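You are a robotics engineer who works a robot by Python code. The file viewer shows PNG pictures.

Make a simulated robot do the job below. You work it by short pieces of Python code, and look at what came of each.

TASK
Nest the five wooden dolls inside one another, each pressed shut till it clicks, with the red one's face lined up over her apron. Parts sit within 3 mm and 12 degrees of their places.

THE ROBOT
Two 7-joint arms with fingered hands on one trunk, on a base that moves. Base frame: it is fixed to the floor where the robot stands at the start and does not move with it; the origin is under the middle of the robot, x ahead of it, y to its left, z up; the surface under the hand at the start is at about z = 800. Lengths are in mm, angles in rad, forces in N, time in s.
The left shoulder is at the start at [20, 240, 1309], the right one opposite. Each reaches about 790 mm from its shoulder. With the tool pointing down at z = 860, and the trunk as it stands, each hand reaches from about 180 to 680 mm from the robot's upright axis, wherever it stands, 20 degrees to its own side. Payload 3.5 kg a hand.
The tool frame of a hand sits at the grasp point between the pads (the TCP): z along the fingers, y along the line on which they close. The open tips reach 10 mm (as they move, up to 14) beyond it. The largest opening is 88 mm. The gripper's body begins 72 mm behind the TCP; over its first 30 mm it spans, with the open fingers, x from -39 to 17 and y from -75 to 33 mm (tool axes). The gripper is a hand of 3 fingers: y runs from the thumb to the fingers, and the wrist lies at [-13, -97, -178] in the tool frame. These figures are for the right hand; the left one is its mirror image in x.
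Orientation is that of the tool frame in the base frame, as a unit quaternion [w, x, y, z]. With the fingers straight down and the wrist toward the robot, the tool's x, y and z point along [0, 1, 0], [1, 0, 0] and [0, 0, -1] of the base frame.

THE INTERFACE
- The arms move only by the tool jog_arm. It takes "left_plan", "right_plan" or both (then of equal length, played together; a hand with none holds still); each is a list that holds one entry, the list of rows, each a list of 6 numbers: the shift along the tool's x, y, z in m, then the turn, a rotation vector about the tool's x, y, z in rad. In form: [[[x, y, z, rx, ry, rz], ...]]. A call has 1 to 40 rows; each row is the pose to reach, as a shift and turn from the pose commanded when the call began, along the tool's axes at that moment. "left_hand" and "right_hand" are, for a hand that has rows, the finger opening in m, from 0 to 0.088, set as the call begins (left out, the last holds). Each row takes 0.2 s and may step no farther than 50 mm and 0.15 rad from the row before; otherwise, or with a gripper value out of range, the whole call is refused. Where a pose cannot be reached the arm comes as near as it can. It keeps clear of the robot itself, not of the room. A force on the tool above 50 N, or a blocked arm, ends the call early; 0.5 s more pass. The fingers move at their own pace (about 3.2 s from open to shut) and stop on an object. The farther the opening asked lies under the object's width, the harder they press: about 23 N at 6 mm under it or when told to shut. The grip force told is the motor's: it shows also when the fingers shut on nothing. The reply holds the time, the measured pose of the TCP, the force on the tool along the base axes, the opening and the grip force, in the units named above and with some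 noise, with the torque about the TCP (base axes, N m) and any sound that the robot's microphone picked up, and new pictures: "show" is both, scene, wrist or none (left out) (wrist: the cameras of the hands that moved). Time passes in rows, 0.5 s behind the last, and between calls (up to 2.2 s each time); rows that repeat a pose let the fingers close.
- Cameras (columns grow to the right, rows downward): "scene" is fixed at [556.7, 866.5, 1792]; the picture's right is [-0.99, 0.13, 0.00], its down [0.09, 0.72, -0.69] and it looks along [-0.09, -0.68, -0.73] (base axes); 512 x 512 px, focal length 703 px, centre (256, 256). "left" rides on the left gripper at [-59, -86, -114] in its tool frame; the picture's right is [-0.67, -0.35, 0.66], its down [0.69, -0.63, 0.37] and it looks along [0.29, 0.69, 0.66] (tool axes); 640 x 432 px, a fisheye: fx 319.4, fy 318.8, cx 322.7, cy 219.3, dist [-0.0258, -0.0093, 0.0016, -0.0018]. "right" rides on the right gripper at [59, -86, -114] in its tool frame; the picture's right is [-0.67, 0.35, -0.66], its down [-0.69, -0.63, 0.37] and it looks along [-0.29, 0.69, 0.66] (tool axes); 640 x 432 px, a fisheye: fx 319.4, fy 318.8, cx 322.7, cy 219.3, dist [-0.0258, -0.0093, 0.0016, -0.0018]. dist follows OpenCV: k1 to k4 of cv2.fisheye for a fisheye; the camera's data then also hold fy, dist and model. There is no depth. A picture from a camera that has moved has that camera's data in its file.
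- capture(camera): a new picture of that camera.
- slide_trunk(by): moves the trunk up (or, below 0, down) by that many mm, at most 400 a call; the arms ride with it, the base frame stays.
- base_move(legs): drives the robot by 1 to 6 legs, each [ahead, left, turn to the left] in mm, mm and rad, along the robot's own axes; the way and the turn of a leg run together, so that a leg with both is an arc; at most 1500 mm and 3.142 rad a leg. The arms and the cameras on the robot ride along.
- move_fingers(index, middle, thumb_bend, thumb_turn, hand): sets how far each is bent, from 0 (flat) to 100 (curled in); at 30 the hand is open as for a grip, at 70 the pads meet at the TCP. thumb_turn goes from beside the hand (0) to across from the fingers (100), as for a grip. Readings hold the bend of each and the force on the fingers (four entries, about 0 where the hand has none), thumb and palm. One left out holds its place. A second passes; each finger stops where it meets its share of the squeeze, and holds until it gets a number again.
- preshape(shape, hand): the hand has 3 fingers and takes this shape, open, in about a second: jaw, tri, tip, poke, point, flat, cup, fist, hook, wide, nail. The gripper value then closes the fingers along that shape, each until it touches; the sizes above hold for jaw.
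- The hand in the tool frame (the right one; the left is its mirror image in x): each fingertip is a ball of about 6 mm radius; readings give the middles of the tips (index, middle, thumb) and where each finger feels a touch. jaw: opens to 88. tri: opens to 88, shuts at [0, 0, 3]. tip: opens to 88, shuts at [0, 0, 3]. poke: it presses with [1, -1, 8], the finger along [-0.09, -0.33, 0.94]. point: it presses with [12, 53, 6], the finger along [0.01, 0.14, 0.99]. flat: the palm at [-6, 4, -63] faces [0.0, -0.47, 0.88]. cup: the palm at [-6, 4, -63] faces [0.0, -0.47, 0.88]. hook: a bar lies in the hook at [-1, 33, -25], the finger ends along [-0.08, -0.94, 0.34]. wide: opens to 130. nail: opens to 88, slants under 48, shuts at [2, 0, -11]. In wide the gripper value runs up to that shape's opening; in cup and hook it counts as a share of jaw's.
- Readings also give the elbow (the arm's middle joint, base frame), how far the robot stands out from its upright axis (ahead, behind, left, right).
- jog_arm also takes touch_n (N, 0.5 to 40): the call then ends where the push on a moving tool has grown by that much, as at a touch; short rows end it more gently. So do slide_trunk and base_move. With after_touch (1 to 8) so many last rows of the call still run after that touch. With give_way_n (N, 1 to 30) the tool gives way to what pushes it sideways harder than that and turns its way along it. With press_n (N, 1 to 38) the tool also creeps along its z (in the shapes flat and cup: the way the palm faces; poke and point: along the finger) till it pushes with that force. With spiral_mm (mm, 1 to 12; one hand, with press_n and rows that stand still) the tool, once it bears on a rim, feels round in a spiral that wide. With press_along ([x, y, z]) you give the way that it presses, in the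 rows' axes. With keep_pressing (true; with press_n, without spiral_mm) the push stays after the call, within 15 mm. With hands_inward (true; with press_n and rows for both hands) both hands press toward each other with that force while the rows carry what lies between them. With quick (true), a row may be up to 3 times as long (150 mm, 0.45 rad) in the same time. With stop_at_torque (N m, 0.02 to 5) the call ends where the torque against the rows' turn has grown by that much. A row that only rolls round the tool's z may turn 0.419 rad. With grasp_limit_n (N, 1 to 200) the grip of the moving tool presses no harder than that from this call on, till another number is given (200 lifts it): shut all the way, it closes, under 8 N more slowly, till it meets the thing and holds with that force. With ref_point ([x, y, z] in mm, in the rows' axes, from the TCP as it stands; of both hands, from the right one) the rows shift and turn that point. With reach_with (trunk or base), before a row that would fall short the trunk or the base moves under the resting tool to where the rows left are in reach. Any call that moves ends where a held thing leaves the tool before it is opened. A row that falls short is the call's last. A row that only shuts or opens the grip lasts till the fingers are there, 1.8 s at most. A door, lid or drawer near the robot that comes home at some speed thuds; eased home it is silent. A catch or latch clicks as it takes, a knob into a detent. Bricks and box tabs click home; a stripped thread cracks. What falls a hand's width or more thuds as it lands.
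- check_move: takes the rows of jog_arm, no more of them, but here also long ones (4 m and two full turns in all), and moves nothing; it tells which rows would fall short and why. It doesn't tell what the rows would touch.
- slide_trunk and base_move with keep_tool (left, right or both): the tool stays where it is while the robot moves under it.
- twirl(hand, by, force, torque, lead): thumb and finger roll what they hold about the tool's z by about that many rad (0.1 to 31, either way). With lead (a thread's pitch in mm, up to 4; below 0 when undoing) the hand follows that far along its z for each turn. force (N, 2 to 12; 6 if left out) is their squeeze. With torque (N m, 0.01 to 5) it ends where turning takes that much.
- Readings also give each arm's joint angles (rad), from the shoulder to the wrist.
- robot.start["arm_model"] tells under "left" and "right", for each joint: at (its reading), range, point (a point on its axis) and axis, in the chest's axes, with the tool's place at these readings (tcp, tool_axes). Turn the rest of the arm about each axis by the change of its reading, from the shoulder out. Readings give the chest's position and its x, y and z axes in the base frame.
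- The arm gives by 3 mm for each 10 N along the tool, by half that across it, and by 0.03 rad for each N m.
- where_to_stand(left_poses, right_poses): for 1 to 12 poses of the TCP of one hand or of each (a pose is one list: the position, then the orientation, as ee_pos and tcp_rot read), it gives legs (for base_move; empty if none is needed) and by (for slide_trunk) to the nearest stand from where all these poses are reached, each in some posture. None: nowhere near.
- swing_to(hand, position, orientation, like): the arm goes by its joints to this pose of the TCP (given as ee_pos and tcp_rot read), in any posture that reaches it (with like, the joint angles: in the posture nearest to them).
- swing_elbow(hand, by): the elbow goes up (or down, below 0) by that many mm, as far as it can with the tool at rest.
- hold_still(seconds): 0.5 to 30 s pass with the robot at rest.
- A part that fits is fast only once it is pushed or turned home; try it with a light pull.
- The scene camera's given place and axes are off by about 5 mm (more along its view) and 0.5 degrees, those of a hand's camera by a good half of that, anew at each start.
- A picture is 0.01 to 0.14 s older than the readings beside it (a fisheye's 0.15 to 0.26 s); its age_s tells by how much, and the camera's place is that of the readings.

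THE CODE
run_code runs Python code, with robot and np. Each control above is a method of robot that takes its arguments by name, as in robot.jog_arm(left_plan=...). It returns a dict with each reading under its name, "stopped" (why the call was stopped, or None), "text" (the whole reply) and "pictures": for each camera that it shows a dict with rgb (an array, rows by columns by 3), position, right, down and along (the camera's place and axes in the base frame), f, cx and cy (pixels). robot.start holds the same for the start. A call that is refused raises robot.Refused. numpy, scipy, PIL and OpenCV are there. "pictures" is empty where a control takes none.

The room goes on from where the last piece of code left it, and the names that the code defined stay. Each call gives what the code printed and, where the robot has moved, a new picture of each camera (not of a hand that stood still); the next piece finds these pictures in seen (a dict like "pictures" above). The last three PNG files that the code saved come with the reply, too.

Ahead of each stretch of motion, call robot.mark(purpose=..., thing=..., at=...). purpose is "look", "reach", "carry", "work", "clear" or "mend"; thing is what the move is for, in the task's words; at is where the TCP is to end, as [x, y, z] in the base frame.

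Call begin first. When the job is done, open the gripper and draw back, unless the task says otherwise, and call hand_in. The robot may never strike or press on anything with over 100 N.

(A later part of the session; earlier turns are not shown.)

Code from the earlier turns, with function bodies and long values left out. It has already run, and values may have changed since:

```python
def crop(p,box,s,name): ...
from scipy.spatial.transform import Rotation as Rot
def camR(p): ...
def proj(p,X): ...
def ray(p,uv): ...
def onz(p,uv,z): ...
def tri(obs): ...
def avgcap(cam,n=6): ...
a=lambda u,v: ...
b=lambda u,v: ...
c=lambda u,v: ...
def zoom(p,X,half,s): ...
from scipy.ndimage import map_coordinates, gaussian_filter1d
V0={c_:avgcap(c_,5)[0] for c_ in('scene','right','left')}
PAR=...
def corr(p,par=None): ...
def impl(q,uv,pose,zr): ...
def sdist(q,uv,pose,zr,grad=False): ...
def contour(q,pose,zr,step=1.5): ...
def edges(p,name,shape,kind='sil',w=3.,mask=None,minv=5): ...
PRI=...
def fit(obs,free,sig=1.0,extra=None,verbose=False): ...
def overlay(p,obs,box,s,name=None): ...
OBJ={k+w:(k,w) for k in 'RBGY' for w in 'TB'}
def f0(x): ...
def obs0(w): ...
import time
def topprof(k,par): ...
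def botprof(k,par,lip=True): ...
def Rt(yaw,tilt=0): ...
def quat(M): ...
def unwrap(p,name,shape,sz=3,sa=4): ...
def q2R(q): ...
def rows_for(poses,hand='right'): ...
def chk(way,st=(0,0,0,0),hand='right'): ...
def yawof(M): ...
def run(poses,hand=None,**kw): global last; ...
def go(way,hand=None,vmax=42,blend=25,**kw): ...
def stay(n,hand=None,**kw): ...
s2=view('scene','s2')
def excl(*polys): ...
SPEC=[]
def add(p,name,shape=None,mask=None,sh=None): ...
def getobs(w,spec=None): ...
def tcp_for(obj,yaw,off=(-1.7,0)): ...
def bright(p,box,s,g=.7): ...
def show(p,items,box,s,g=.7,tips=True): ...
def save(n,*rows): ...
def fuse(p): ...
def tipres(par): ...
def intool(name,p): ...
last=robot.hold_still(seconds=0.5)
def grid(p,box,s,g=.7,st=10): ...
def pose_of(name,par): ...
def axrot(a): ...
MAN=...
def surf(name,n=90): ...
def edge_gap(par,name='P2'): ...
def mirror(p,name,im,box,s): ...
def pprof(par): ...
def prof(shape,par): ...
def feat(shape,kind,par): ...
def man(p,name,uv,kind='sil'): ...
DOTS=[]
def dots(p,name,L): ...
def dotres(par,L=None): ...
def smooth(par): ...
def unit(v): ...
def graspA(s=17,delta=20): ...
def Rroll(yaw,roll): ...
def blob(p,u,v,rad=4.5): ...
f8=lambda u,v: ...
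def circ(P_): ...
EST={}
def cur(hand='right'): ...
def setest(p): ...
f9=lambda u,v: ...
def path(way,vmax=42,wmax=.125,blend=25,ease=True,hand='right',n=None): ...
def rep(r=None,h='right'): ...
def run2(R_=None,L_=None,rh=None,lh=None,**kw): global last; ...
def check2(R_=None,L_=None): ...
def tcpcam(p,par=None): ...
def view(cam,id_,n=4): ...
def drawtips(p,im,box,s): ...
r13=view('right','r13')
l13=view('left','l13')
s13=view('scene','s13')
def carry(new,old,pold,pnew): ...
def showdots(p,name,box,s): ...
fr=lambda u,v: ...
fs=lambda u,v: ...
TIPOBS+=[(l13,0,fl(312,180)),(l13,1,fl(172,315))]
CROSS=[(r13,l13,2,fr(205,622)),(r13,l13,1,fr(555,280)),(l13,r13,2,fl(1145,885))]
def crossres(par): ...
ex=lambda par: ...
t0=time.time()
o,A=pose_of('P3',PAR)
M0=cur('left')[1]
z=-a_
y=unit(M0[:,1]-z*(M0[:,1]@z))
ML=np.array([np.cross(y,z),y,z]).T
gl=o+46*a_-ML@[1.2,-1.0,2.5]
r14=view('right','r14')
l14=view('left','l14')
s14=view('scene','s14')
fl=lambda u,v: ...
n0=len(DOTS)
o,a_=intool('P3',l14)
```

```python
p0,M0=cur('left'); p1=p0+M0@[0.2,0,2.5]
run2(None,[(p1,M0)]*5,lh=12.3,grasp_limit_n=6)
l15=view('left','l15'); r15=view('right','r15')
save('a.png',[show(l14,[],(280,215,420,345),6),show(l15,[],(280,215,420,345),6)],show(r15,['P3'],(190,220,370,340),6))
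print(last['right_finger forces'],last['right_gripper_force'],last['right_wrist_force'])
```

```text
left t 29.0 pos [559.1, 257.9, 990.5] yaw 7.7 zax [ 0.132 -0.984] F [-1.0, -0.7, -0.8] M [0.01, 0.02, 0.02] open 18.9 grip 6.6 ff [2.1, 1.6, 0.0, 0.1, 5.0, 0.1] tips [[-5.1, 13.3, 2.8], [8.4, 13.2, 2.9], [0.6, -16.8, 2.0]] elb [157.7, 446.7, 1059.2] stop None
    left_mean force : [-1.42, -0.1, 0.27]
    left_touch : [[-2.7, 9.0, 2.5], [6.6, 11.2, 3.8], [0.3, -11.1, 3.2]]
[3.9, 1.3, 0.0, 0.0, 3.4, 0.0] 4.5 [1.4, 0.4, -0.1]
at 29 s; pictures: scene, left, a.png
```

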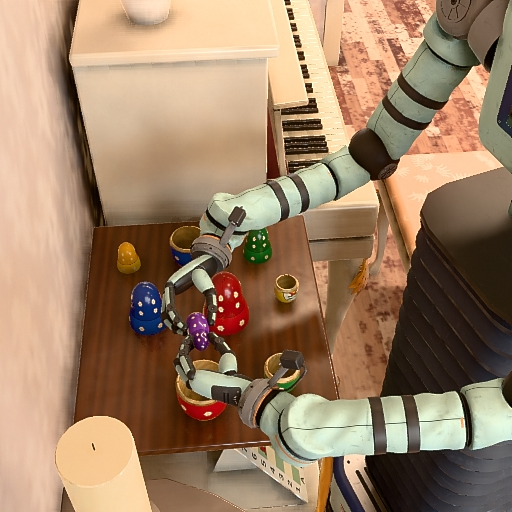

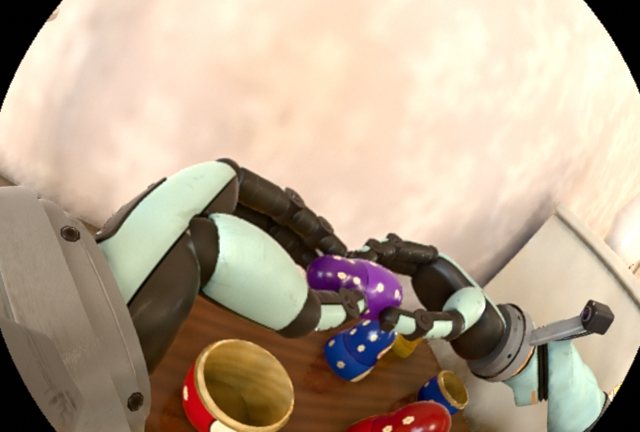

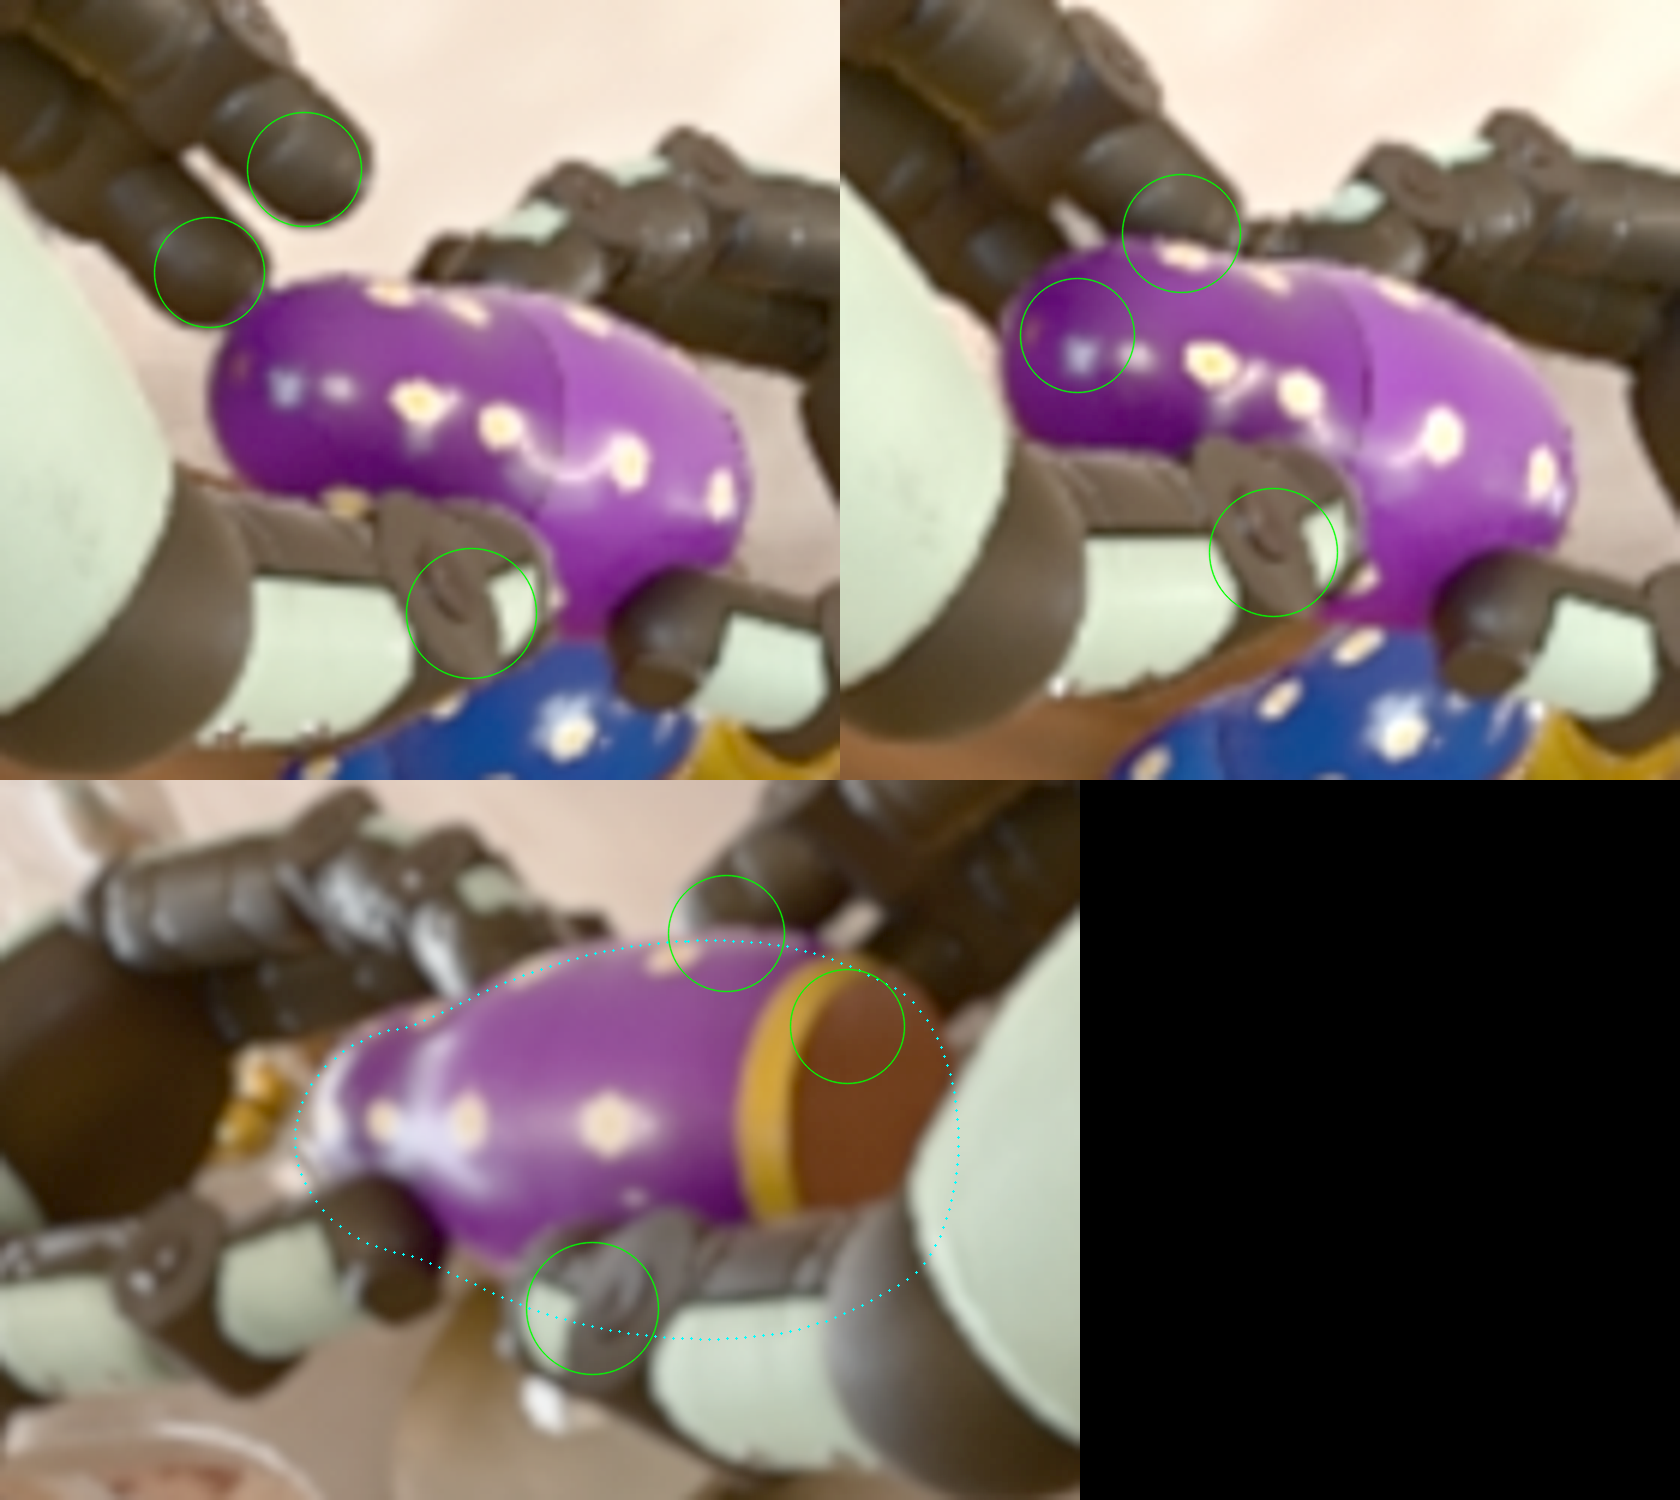

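```python
robot.mark(purpose='mend',thing='smallest (purple) doll, let go by the right hand',at=[float(v) for v in cur()[0]])
run2([cur()]*2,None,rh=33); rep(h='left')
l16=view('left','l16'); r16=view('right','r16')
carry('P5','P3',l14,l16)
save('a.png',[show(l15,[],(280,215,420,345),6),show(l16,[],(280,215,420,345),6)],show(r16,['P3'],(190,220,370,340),6))
```

```text
right t 30.3 pos [562.6, 225.0, 987.7] yaw 9.7 zax [-0.165  0.97 ] F [-0.7, -0.6, 0.2] M [0.03, -0.01, -0.01] open 32.0 grip 0.0 ff [0.0, 0.0, 0.0, 0.1, 0.1, 0.1] tips [[5.8, 22.8, 4.5], [-8.1, 21.7, 3.3], [-0.9, -23.7, 2.8]] elb [227.8, -72.8, 1030.0] stop None
    right_mean force : [0.46, 0.09, 0.03]
left t 30.3 pos [559.3, 257.9, 990.5] yaw 7.7 zax [ 0.132 -0.984] F [0.3, -0.2, 0.0] M [0.03, 0.01, 0.02] open 18.9 grip 5.2 ff [2.5, 2.2, 0.0, 0.1, 4.6, 0.1] tips [[-5.1, 13.3, 2.8], [8.4, 13.2, 2.9], [0.6, -16.8, 2.0]] elb [157.7, 446.7, 1059.2] stop None
    left_mean force : [-0.51, -0.17, 0.01]
    left_touch : [[-3.7, 10.2, 3.3], [6.2, 9.9, 3.8], [0.6, -11.0, 3.5]]
at 30 s; pictures: scene, right, a.png
```

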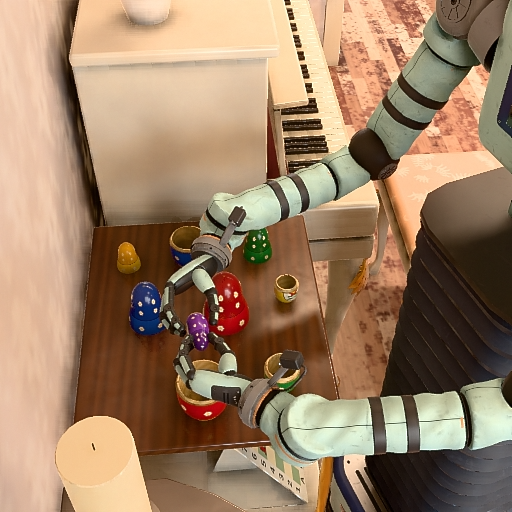

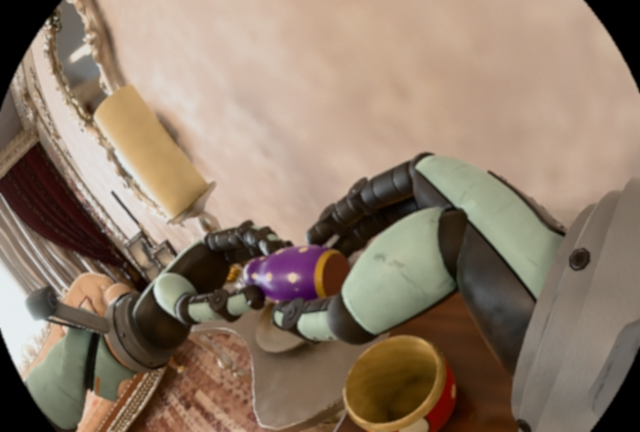

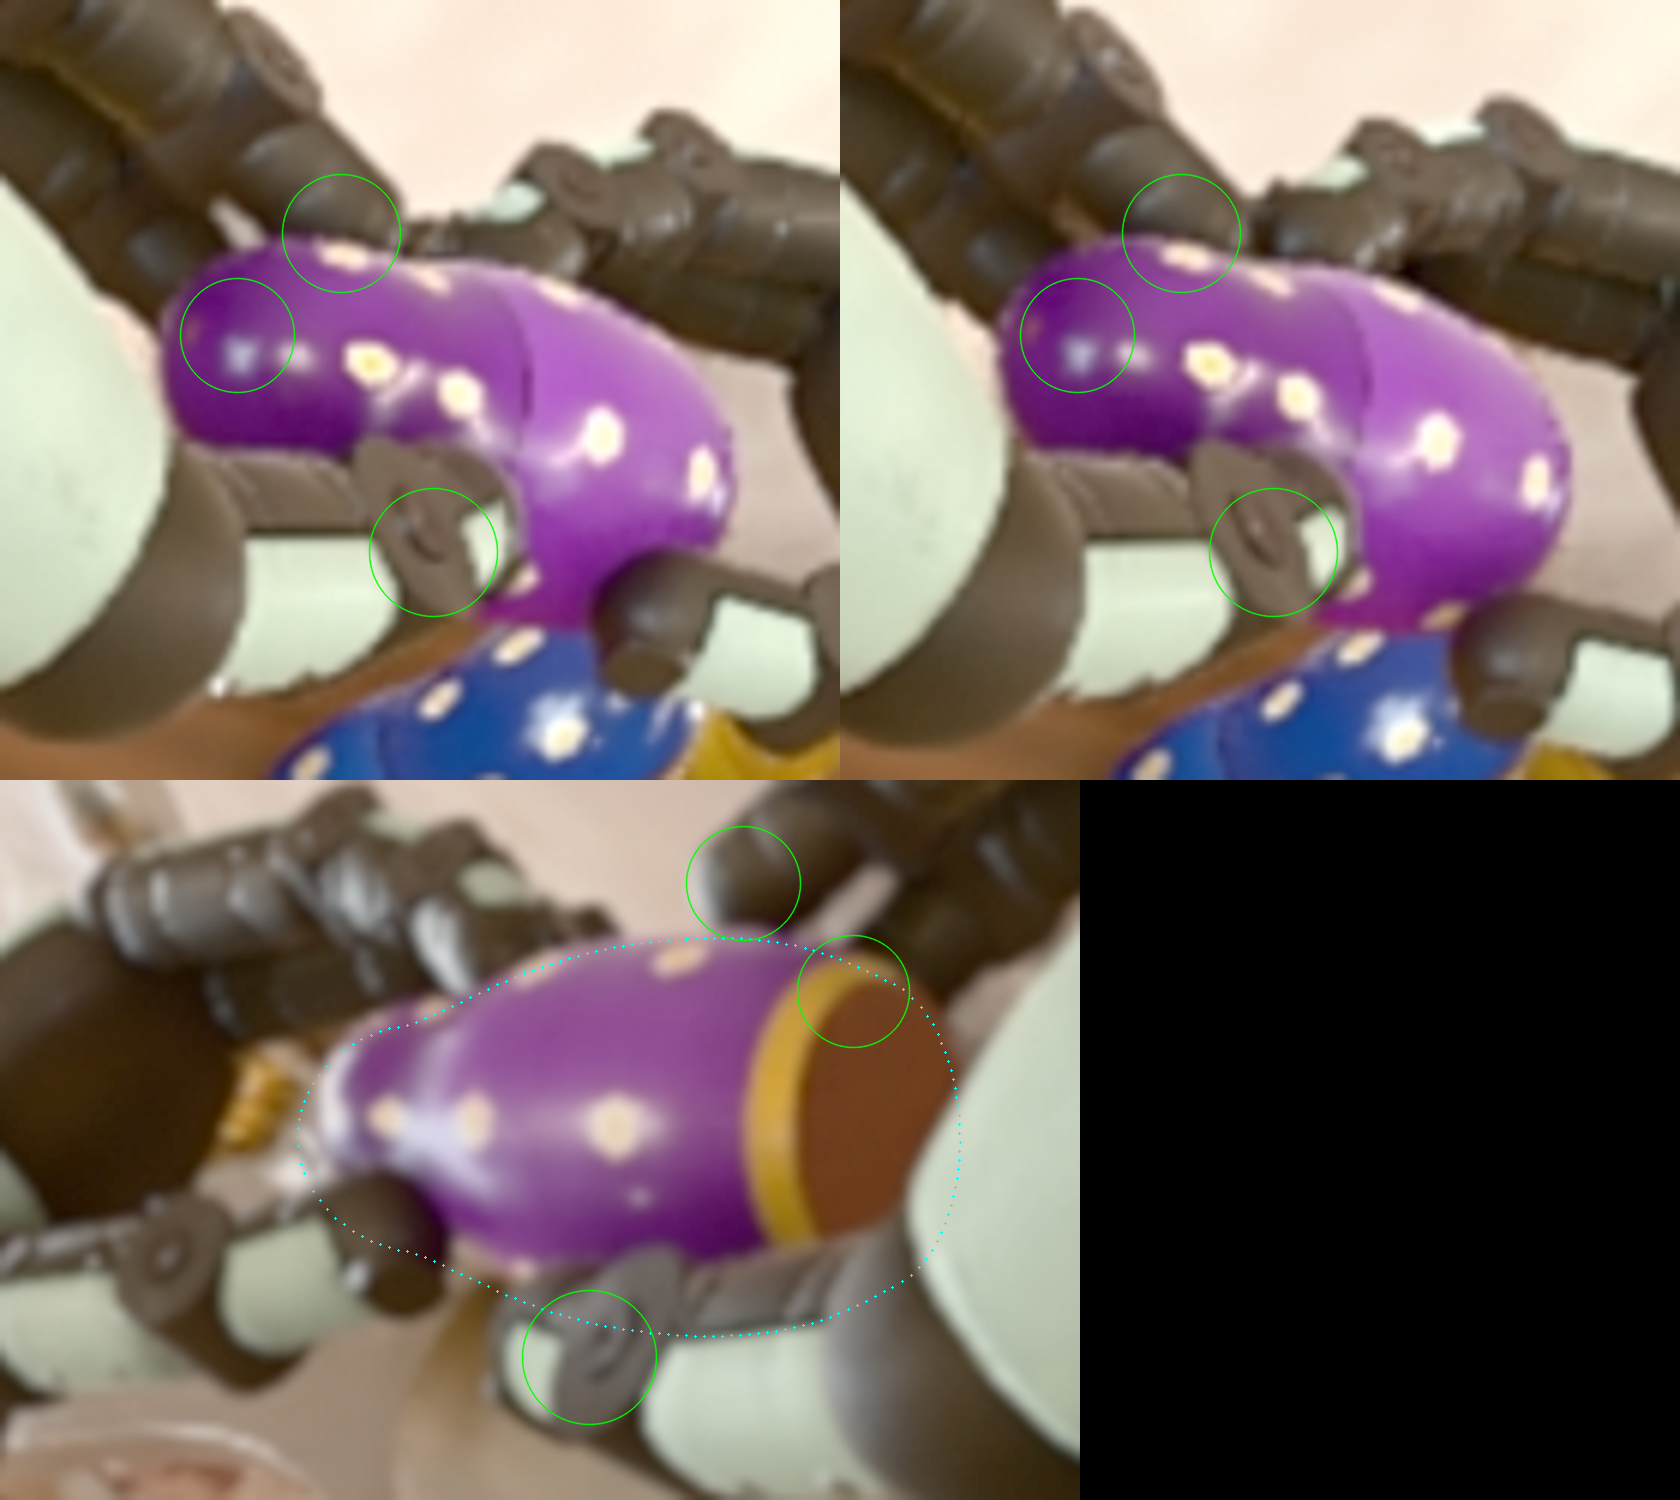

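```python
p0,M0=cur(); a_=pose_of('P3',PAR)[1][:,2]
t=tcp_for(PAR['YT'],-10,(-1.3,-1.2))
PR=path([(*(p0-45*a_),M0,20),(655,-25,985,Rroll(-6,14)),(t[0],t[1],890,-10)],vmax=38)
PR=[(p0,M0)]+PR
tl=tcp_for(PAR['YB'],-30,(1.5,0)); pl,Ml=cur('left')
PL=path([(470,185,990,Rroll(-15,-25)),(tl[0]+6,tl[1]+20,945,-29),(tl[0],tl[1],895,-30,22)],vmax=32,wmax=.11,hand='left')
PL=[(pl,Ml)]*4+PL; n=max(len(PL),len(PR)); print(len(PR),len(PL))
PR=[(p0,M0)]+path([(*(p0-45*a_),M0,24),(655,-25,985,Rroll(-6,14)),(t[0],t[1],890,-10)],vmax=38,n=n-1)
if check2(PR,PL):
    robot.mark(purpose='carry',thing='smallest (purple) doll into the yellow bottom',at=[float(tl[0]),float(tl[1]),854])
    run2(PR,PL,rh=50)
    l17=view('left','l17'); r17=view('right','r17'); s17=view('scene','s17')
    carry('P5','P3',l15,l17)
    save('a.png',show(l17,['P5','YB'],(280,215,480,375),7)); save('b.png',show(s17,['P5','YB'],(250,220,330,320),10))
```

```text
18 23
every row is in reach
right t 36.4 pos [683.6, -80.3, 887.7] yaw -9.6 zax [-0.003  0.003] F [0.3, 0.6, 0.6] M [0.0, -0.01, -0.01] open 50.5 grip 0.1 ff [0.1, 0.1, 0.0, 0.1, 0.0, 0.0] tips [[4.5, 31.2, 4.1], [-9.1, 31.0, 3.0], [0.3, -32.1, 2.8]] elb [313.8, -164.3, 1114.0] stop None
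left t 36.4 pos [393.2, 30.7, 894.5] yaw -30.0 zax [0.003 0.002] F [-0.7, 0.3, -0.3] M [0.01, -0.01, 0.03] open 18.8 grip 6.3 ff [2.4, 2.0, 0.0, 0.0, 4.5, 0.0] tips [[-5.1, 13.3, 2.8], [8.4, 13.2, 2.9], [0.6, -16.8, 2.0]] elb [240.0, 360.4, 1140.3] stop None
    left_touch : [[-4.2, 10.5, 4.3], [6.5, 10.1, 3.8], [0.4, -10.8, 3.0]]
at 36 s; pictures: scene, right, left, a.png, b.png
```

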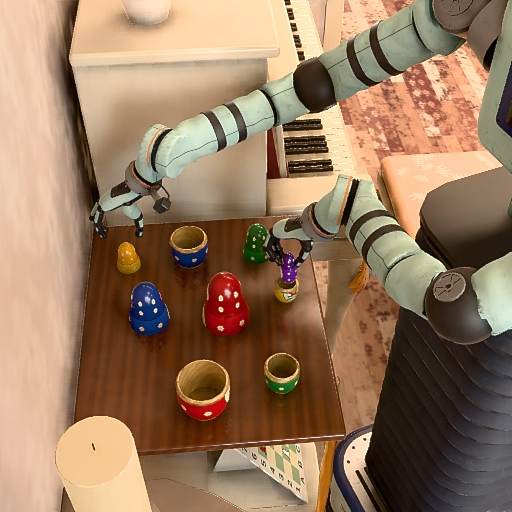

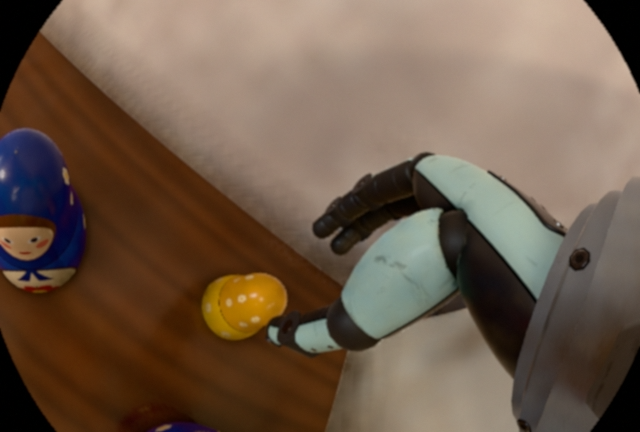

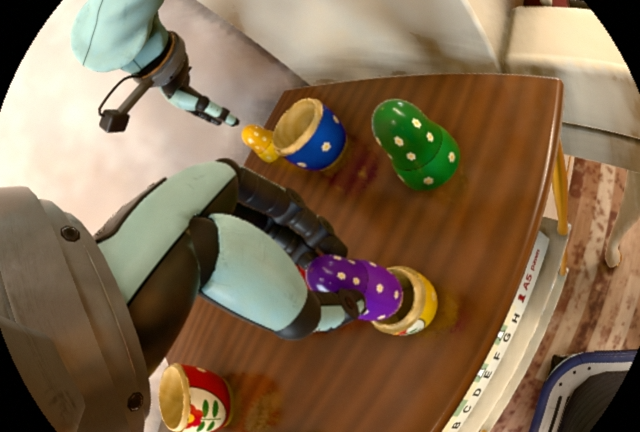

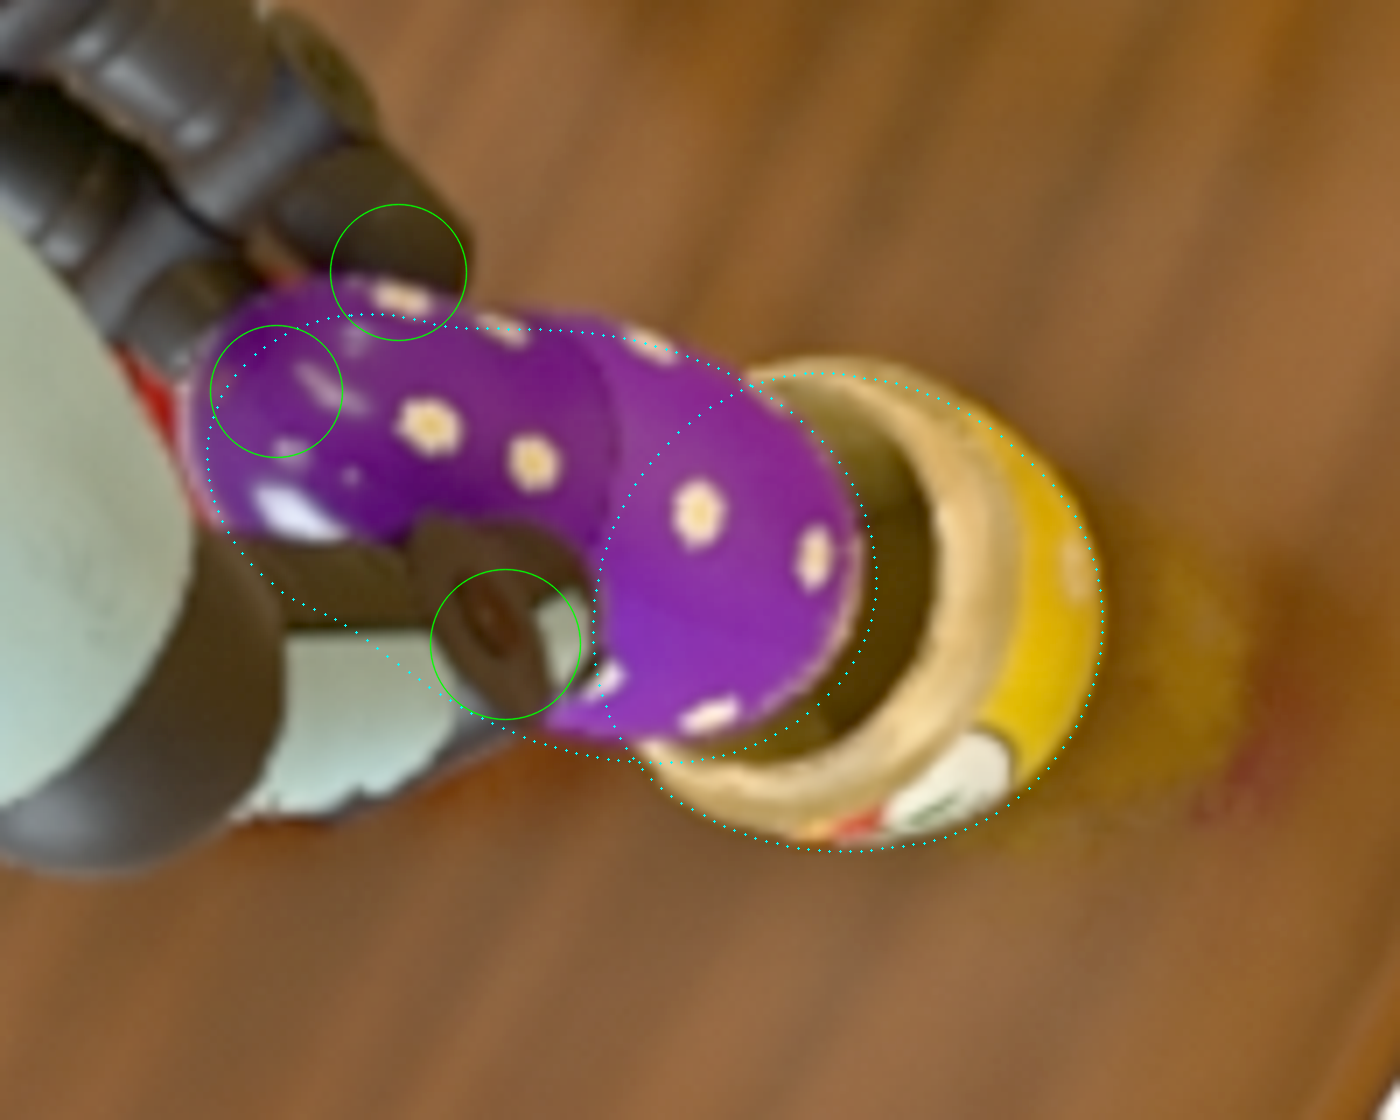

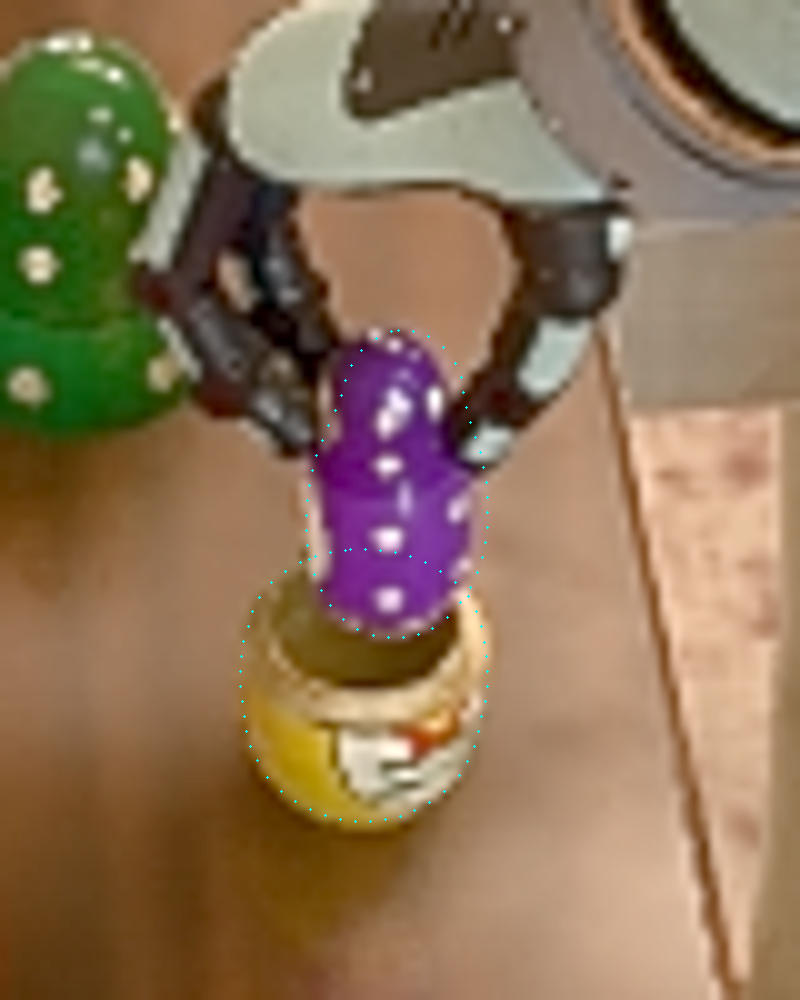

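```python
WALL=4.6
def feat(shape,kind,par):
    if kind=='sil': return prof(shape,par)
    if kind=='base': return np.array([0.]),np.array([par['sP'][1]-.3])
    R_,H,Hs,hl,st=par['s'+shape[0]][:5]
    if kind=='sh': return np.array([Hs]),np.array([R_])
    if kind=='li': return np.array([Hs+hl]),np.array([R_-WALL])
import inspect
def edges(p,name,shape,kind='sil',w=3.,mask=None,minv=5):
    q=corr(p); pose=pose_of(name,PAR); F=feat(shape,kind,PAR); uv,n=contour(q,pose,F)
    if kind in('sh','li','sc'):
        cc=pose[0]+pose[1]@[0,0,F[0][0]]; X=onz(q,uv,cc[2])-cc; dv=(q['position']-cc)[:2]; dv/=np.linalg.norm(dv)
        k=(X[:,:2]@dv)/np.linalg.norm(X[:,:2],axis=1)>(0.35 if kind!='li' else .1); uv,n=uv[k],n[k]
    ts=np.arange(-w-1.5,w+1.51,.25); pp=uv[:,None,:]+n[:,None,:]*ts[None,:,None]
    im=p['rgb'].astype(float); Y=im@[.3,.59,.11]; ch=[Y,(im[...,0]-Y)*1.2,(im[...,2]-Y)*.8]
    tg=np.c_[-n[:,1],n[:,0]][:,None,:]
    g=np.sqrt(sum(gaussian_filter1d(np.mean([map_coordinates(c_,[(pp+tg*o)[...,1]-.5,(pp+tg*o)[...,0]-.5],order=1,mode='nearest') for o in(-.7,0,.7)],0),2.4,axis=1,order=1)**2 for c_ in ch))*4
    gw=g*np.exp(-ts**2/(2*w**2))*(np.abs(ts)<=w); i=gw.argmax(1); I=np.arange(len(i))
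    for _ in range(4):
        i=np.clip(i,1,len(ts)-2); i=i+(g[I,i+1]>g[I,i])*1-(g[I,i-1]>g[I,i])*1
    i=np.clip(i,1,len(ts)-2); den=g[I,i-1]-2*g[I,i]+g[I,i+1]; off=np.clip(.5*(g[I,i-1]-g[I,i+1])/np.minimum(den,-1e-6),-1,1)
    t=ts[i]+off*.25; e=uv+n*t[:,None]; H_,W_=Y.shape
    ok=(g[I,i]>minv)&(np.abs(t)<w)&(e[:,0]>2)&(e[:,1]>2)&(e[:,0]<W_-2)&(e[:,1]<H_-2)
    if p.get('model')=='fisheye': ok&=np.hypot(e[:,0]-p['cx'],e[:,1]-p['cy'])<322
    if mask is not None: ok&=mask(e)
    return dict(p=p,name=name,shape=shape,kind=kind,uv=e[ok])
for k in 'RBGY':
    m,s=PRI['s'+k]; m=m.copy(); s=s.copy(); m[3]=5.5; s[3]=.7; m[4]=2.1; s[4]=.2; PRI['s'+k]=(m,s)
for p in (s2,V0['left'],V0['right']):
    for k in 'RBGY': SPEC.append((p,k+'B',(k,'B'),'li',None))
def outside(p,name,m=2.5): return lambda e: sdist(corr(p),e,pose_of(name,PAR),prof(OBJ[name],PAR))>m
fl=lambda u,v:(280+u/7,215+v/7); fs=lambda u,v:(250+u/10,220+v/10)
n0=len(DOTS); dots(l17,'P5',[(3,0,*fl(430,426)),(2,0,*fl(534,463)),(1,0,*fl(699,513)),(0,0,*fl(814,556)),(0,-1,*fl(709,716)),(3,1,*fl(401,298))])
dots(s17,'P5',[(0,-2,*fs(388,599)),(1,-2,*fs(386,538)),(2,-2,*fs(387,465))])
fit([],['P5','az_P5'],extra=lambda par:dotres(par,DOTS[n0:])); print((dotres(PAR,DOTS[n0:])*.5).round(1))
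n1=len(SPEC)
add(l17,'GT'); add(l17,'BB'); add(l17,'YB',mask=outside(l17,'P5'),sh=True); SPEC.append((l17,'YB',('Y','B'),'li',outside(l17,'P5'))); SPEC.append((s2,'YB',('Y','B'),'sh',None))
add(l17,'P5',mask=lambda e:(e[:,0]>362)|((e[:,0]>348)&(e[:,1]<280))); add(s17,'P5',mask=lambda e:e[:,1]>268)
add(r17,'YT',mask=excl([(264,345),(268,312),(300,302),(300,350)])); add(r17,'BT')
for w in (5,3): fit(getobs(w,SPEC[n1:]),['v_l17','v_r17','P5'],extra=lambda par:dotres(par,DOTS[n0:]))
for w in (2,):
    O=getobs(w); fit(O+MAN*3,list(PAR),extra=ex)
for k in('tz','cam_scene','cam_right','cam_left','sY','sG','sB','sR','v_l17','v_r17','YB','YT'): print(k,PAR[k].round(2))
o,A=pose_of('P5',PAR); print('doll base',o.round(2),A[:,2].round(3),intool('P5',l17)); print((dotres(PAR,DOTS[n0:])*.5).round(1))
overlay(l17,O,(250,80,480,350),5,'a.png');
```

```text
[ 0.1 -0.1 -0.2 -0.3 -0.2 -0.2  0.2  0.1 -0.   0.1  0.1  0.5 -0.2 -0.
  0.  -0.2 -0.2 -0.3]
tz [800.83]
cam_scene [-4.44  0.11 10.58  5.64  4.22  2.82]
cam_right [-0.39  2.09  1.98 -0.2   2.92  0.67]
cam_left [-0.96 -0.5  -0.45  0.3  -2.38  3.09]
sY [22.   56.83 32.3   6.27  2.25  0.63]
sG [28.27 75.21 41.92  6.64  2.03 -0.82]
sB [ 3.484e+01  8.981e+01  5.080e+01  6.550e+00  2.110e+00 -3.000e-02]
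sR [ 41.54 108.84  60.68   6.48   2.24   0.73]
v_l17 [ 0.08  0.55 -0.22  0.37 -0.02 -0.34]
v_r17 [-0.88 -0.48 -0.88 -0.5  -0.15  0.09]
YB [394.86  32.27]
YT [679.99 -82.86]
doll base [391.78  33.04 847.98] [ 0.039 -0.014  0.999] (array([ 0.83619805, -1.5578778 , 46.79525893]), array([ 0.00954877,  0.04384858, -0.99899255]))
[ 0.  -0.1 -0.1 -0.2 -0.2 -0.1  0.2  0.2  0.1  0.2  0.1  0.5  0.1  0.4
  0.3  0.2  0.   0.2]
at 36 s; pictures: a.png
```

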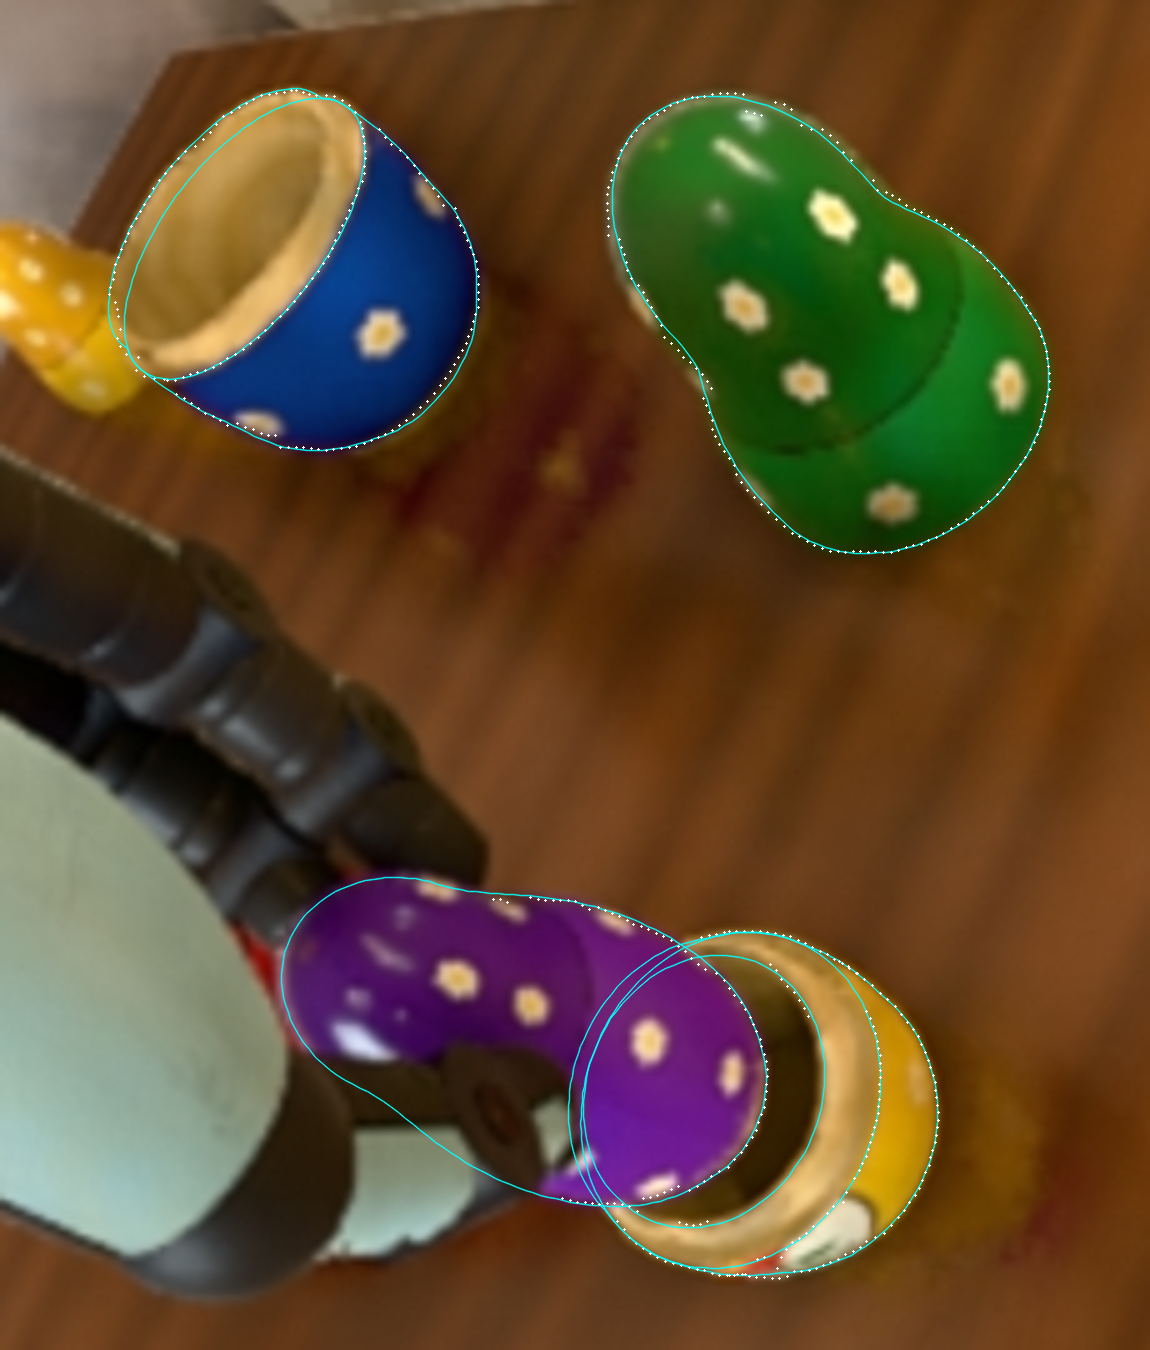

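```python
def place_pose(name,p,xy,zbase,dyaw=0):
    t,M=tcpcam(p,PAR); o,A=pose_of(name,PAR); a_=A[:,2]; ax=np.cross(a_,[0,0,1.]); D=Rot.from_euler('z',dyaw,degrees=True).as_matrix()@Rot.from_rotvec(ax).as_matrix()
    return np.r_[xy[:2],zbase]+D@(t-o),D@M
setest(l17)
pa,Ma=place_pose('P5',l17,PAR['YB'],841); pb,_=place_pose('P5',l17,PAR['YB'],803.0)
robot.mark(purpose='carry',thing='smallest (purple) doll into the yellow bottom',at=[float(v) for v in pb+[0,0,2]])
run2(None,path([(*pa,Ma),(*(pb+[0,0,7]),Ma),(*pb,Ma,2.0)],vmax=5,blend=2,hand='left'),touch_n=2.5)
print(pb)
l18=view('left','l18'); s18=view('scene','s18'); carry('P6','P5',l17,l18)
save('a.png',[show(l18,['P6','YB'],(280,215,460,365),6),show(s18,['P6','YB'],(250,235,330,325),10)])
```

```text
left t 39.2 pos [392.9, 31.0, 850.4] yaw -30.0 zax [ 0.04  -0.014] F [-0.4, 0.0, 0.5] M [-0.04, -0.08, 0.0] open 18.8 grip 5.8 ff [2.5, 2.2, 0.0, 0.0, 4.7, 0.1] tips [[-5.1, 13.3, 2.8], [8.4, 13.2, 2.9], [0.6, -16.8, 2.0]] elb [226.1, 349.4, 1123.9] stop None
    left_touch : [[-4.5, 10.2, 3.2], [6.9, 9.1, 4.5], [-0.3, -10.7, 3.1]]
[393.79455804  31.40736963 849.80844984]
at 39 s; pictures: scene, left, a.png
```

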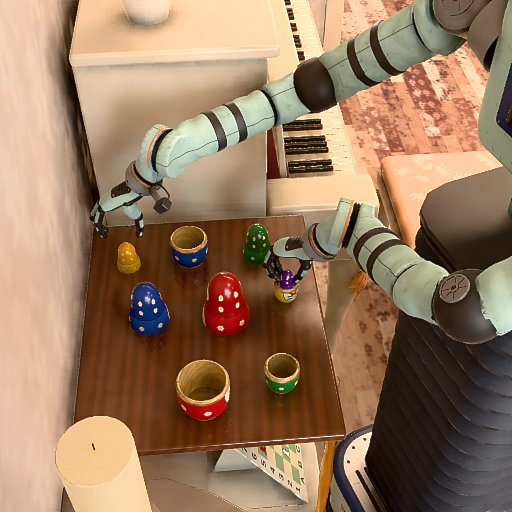

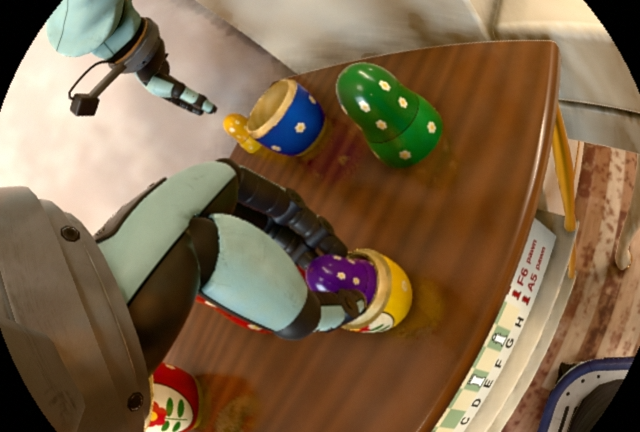

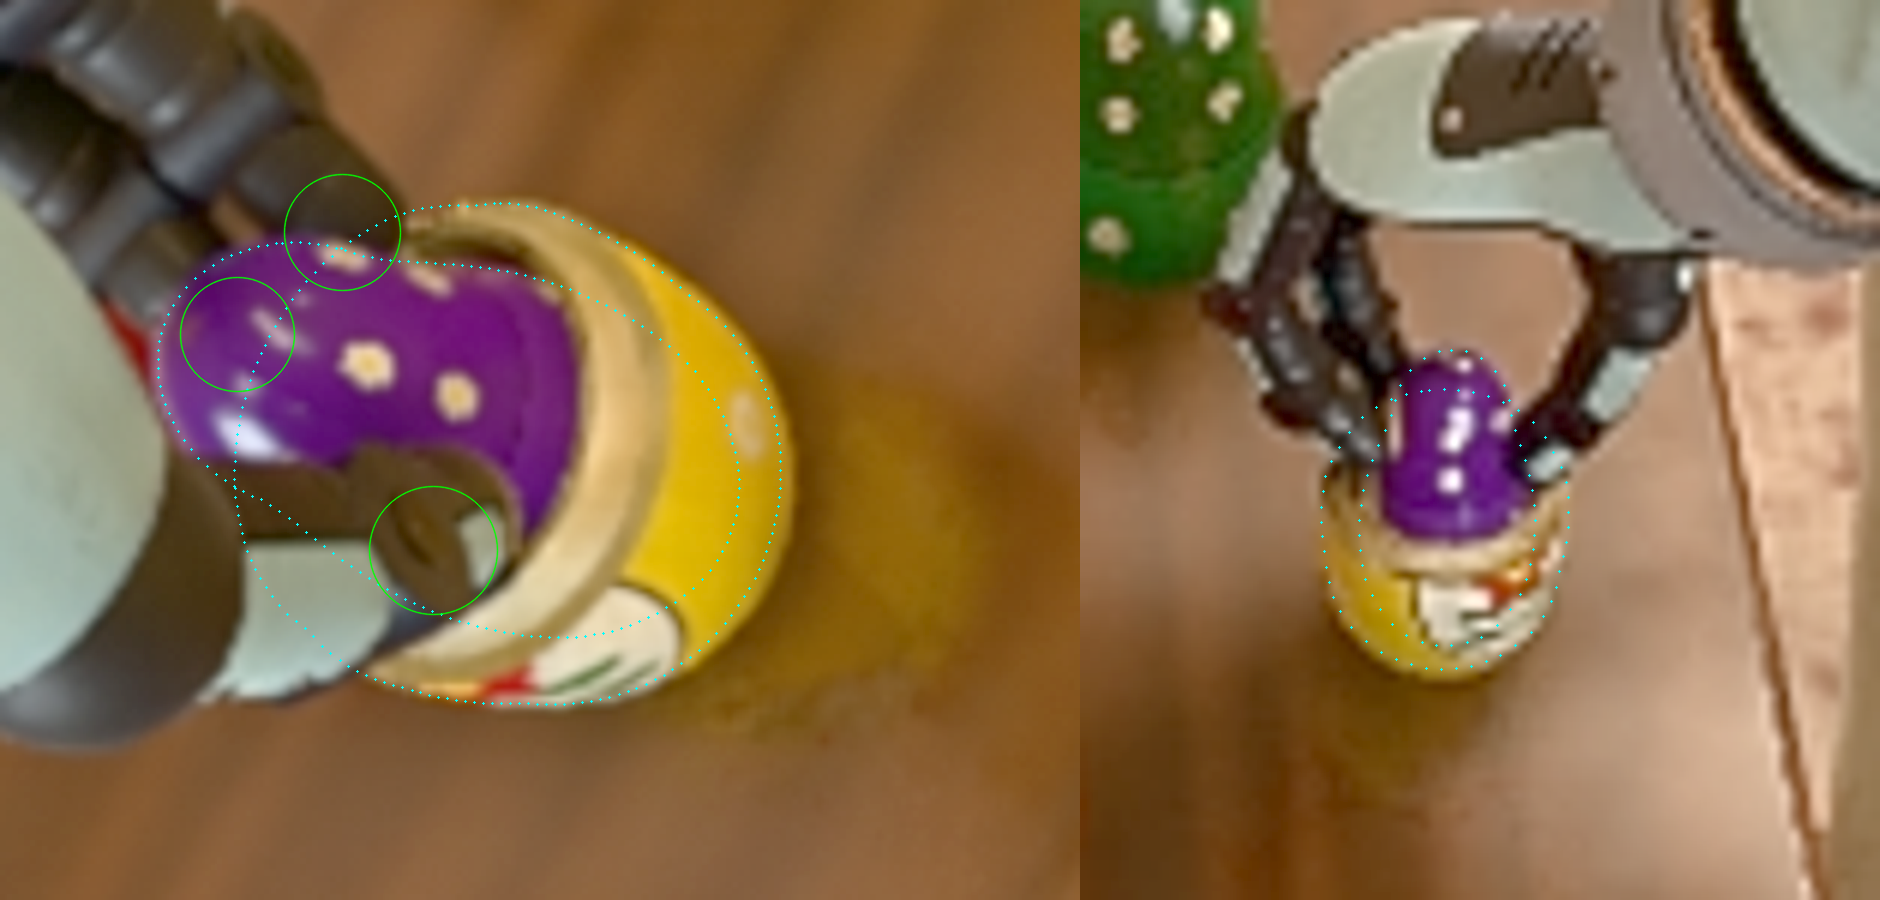

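```python
setest(r17); pr,Mr=cur(); pl,Ml=cur('left')
park=(385,450,990,-55)
robot.mark(purpose='clear',thing='smallest (purple) doll',at=list(park[:3]))
run2(None,[(pl,Ml)]*2,lh=36)
EST['right']=(last['time'],pr,Mr)
PL=path([(pl[0],pl[1],905,Ml,25),(390,130,975,-35),park],vmax=44,hand='left')
t=tcp_for(PAR['YT'],-10,(-1.3,-1.2))
PR=path([(t[0],t[1],868,-10),(t[0],t[1],838,-10)],vmax=12,blend=8); PR=[(pr,Mr)]*(len(PL)-len(PR))+PR
if check2(PR,PL):
    robot.mark(purpose='reach',thing='yellow top',at=[float(t[0]),float(t[1]),838])
    run2(PR,PL,rh=44)
    l19=view('left','l19'); r19=view('right','r19'); s19=view('scene','s19')
    save('a.png',[show(r19,['YT'],(210,200,390,350),6),show(s19,['YT'],(90,200,170,290),10)])
```

```text
left t 40.8 pos [393.1, 31.0, 850.1] yaw -30.0 zax [ 0.04  -0.014] F [-0.4, -0.3, 0.4] M [0.02, 0.02, -0.04] open 35.0 grip 0.1 ff [0.0, 0.0, 0.1, 0.0, 0.1, 0.0] tips [[-6.1, 23.2, 3.0], [9.2, 23.8, 2.5], [-0.8, -24.1, 1.5]] elb [222.0, 349.6, 1125.0] stop None
    left_mean force : [-0.15, -0.01, 0.43]
every row is in reach
right t 44.2 pos [682.3, -80.8, 838.2] yaw -10.1 zax [ 0.001 -0.004] F [0.3, 0.3, 0.1] M [-0.02, 0.0, 0.01] open 43.0 grip 0.0 ff [0.0, 0.0, 0.0, 0.1, 0.0, 0.0] tips [[4.7, 28.7, 4.8], [-10.2, 27.8, 2.9], [-0.3, -28.2, 1.8]] elb [319.7, -141.8, 1108.4] stop None
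left t 44.2 pos [388.2, 451.5, 988.8] yaw -55.1 zax [ 0.002 -0.008] F [-0.7, 0.2, -0.7] M [0.0, 0.0, -0.01] open 35.3 grip 0.0 ff [0.1, 0.1, 0.1, 0.0, 0.1, 0.0] tips [[-6.1, 23.2, 3.0], [9.2, 23.8, 2.5], [-0.8, -24.1, 1.5]] elb [132.6, 683.3, 1307.7] stop None
at 44 s; pictures: scene, right, left, a.png
```

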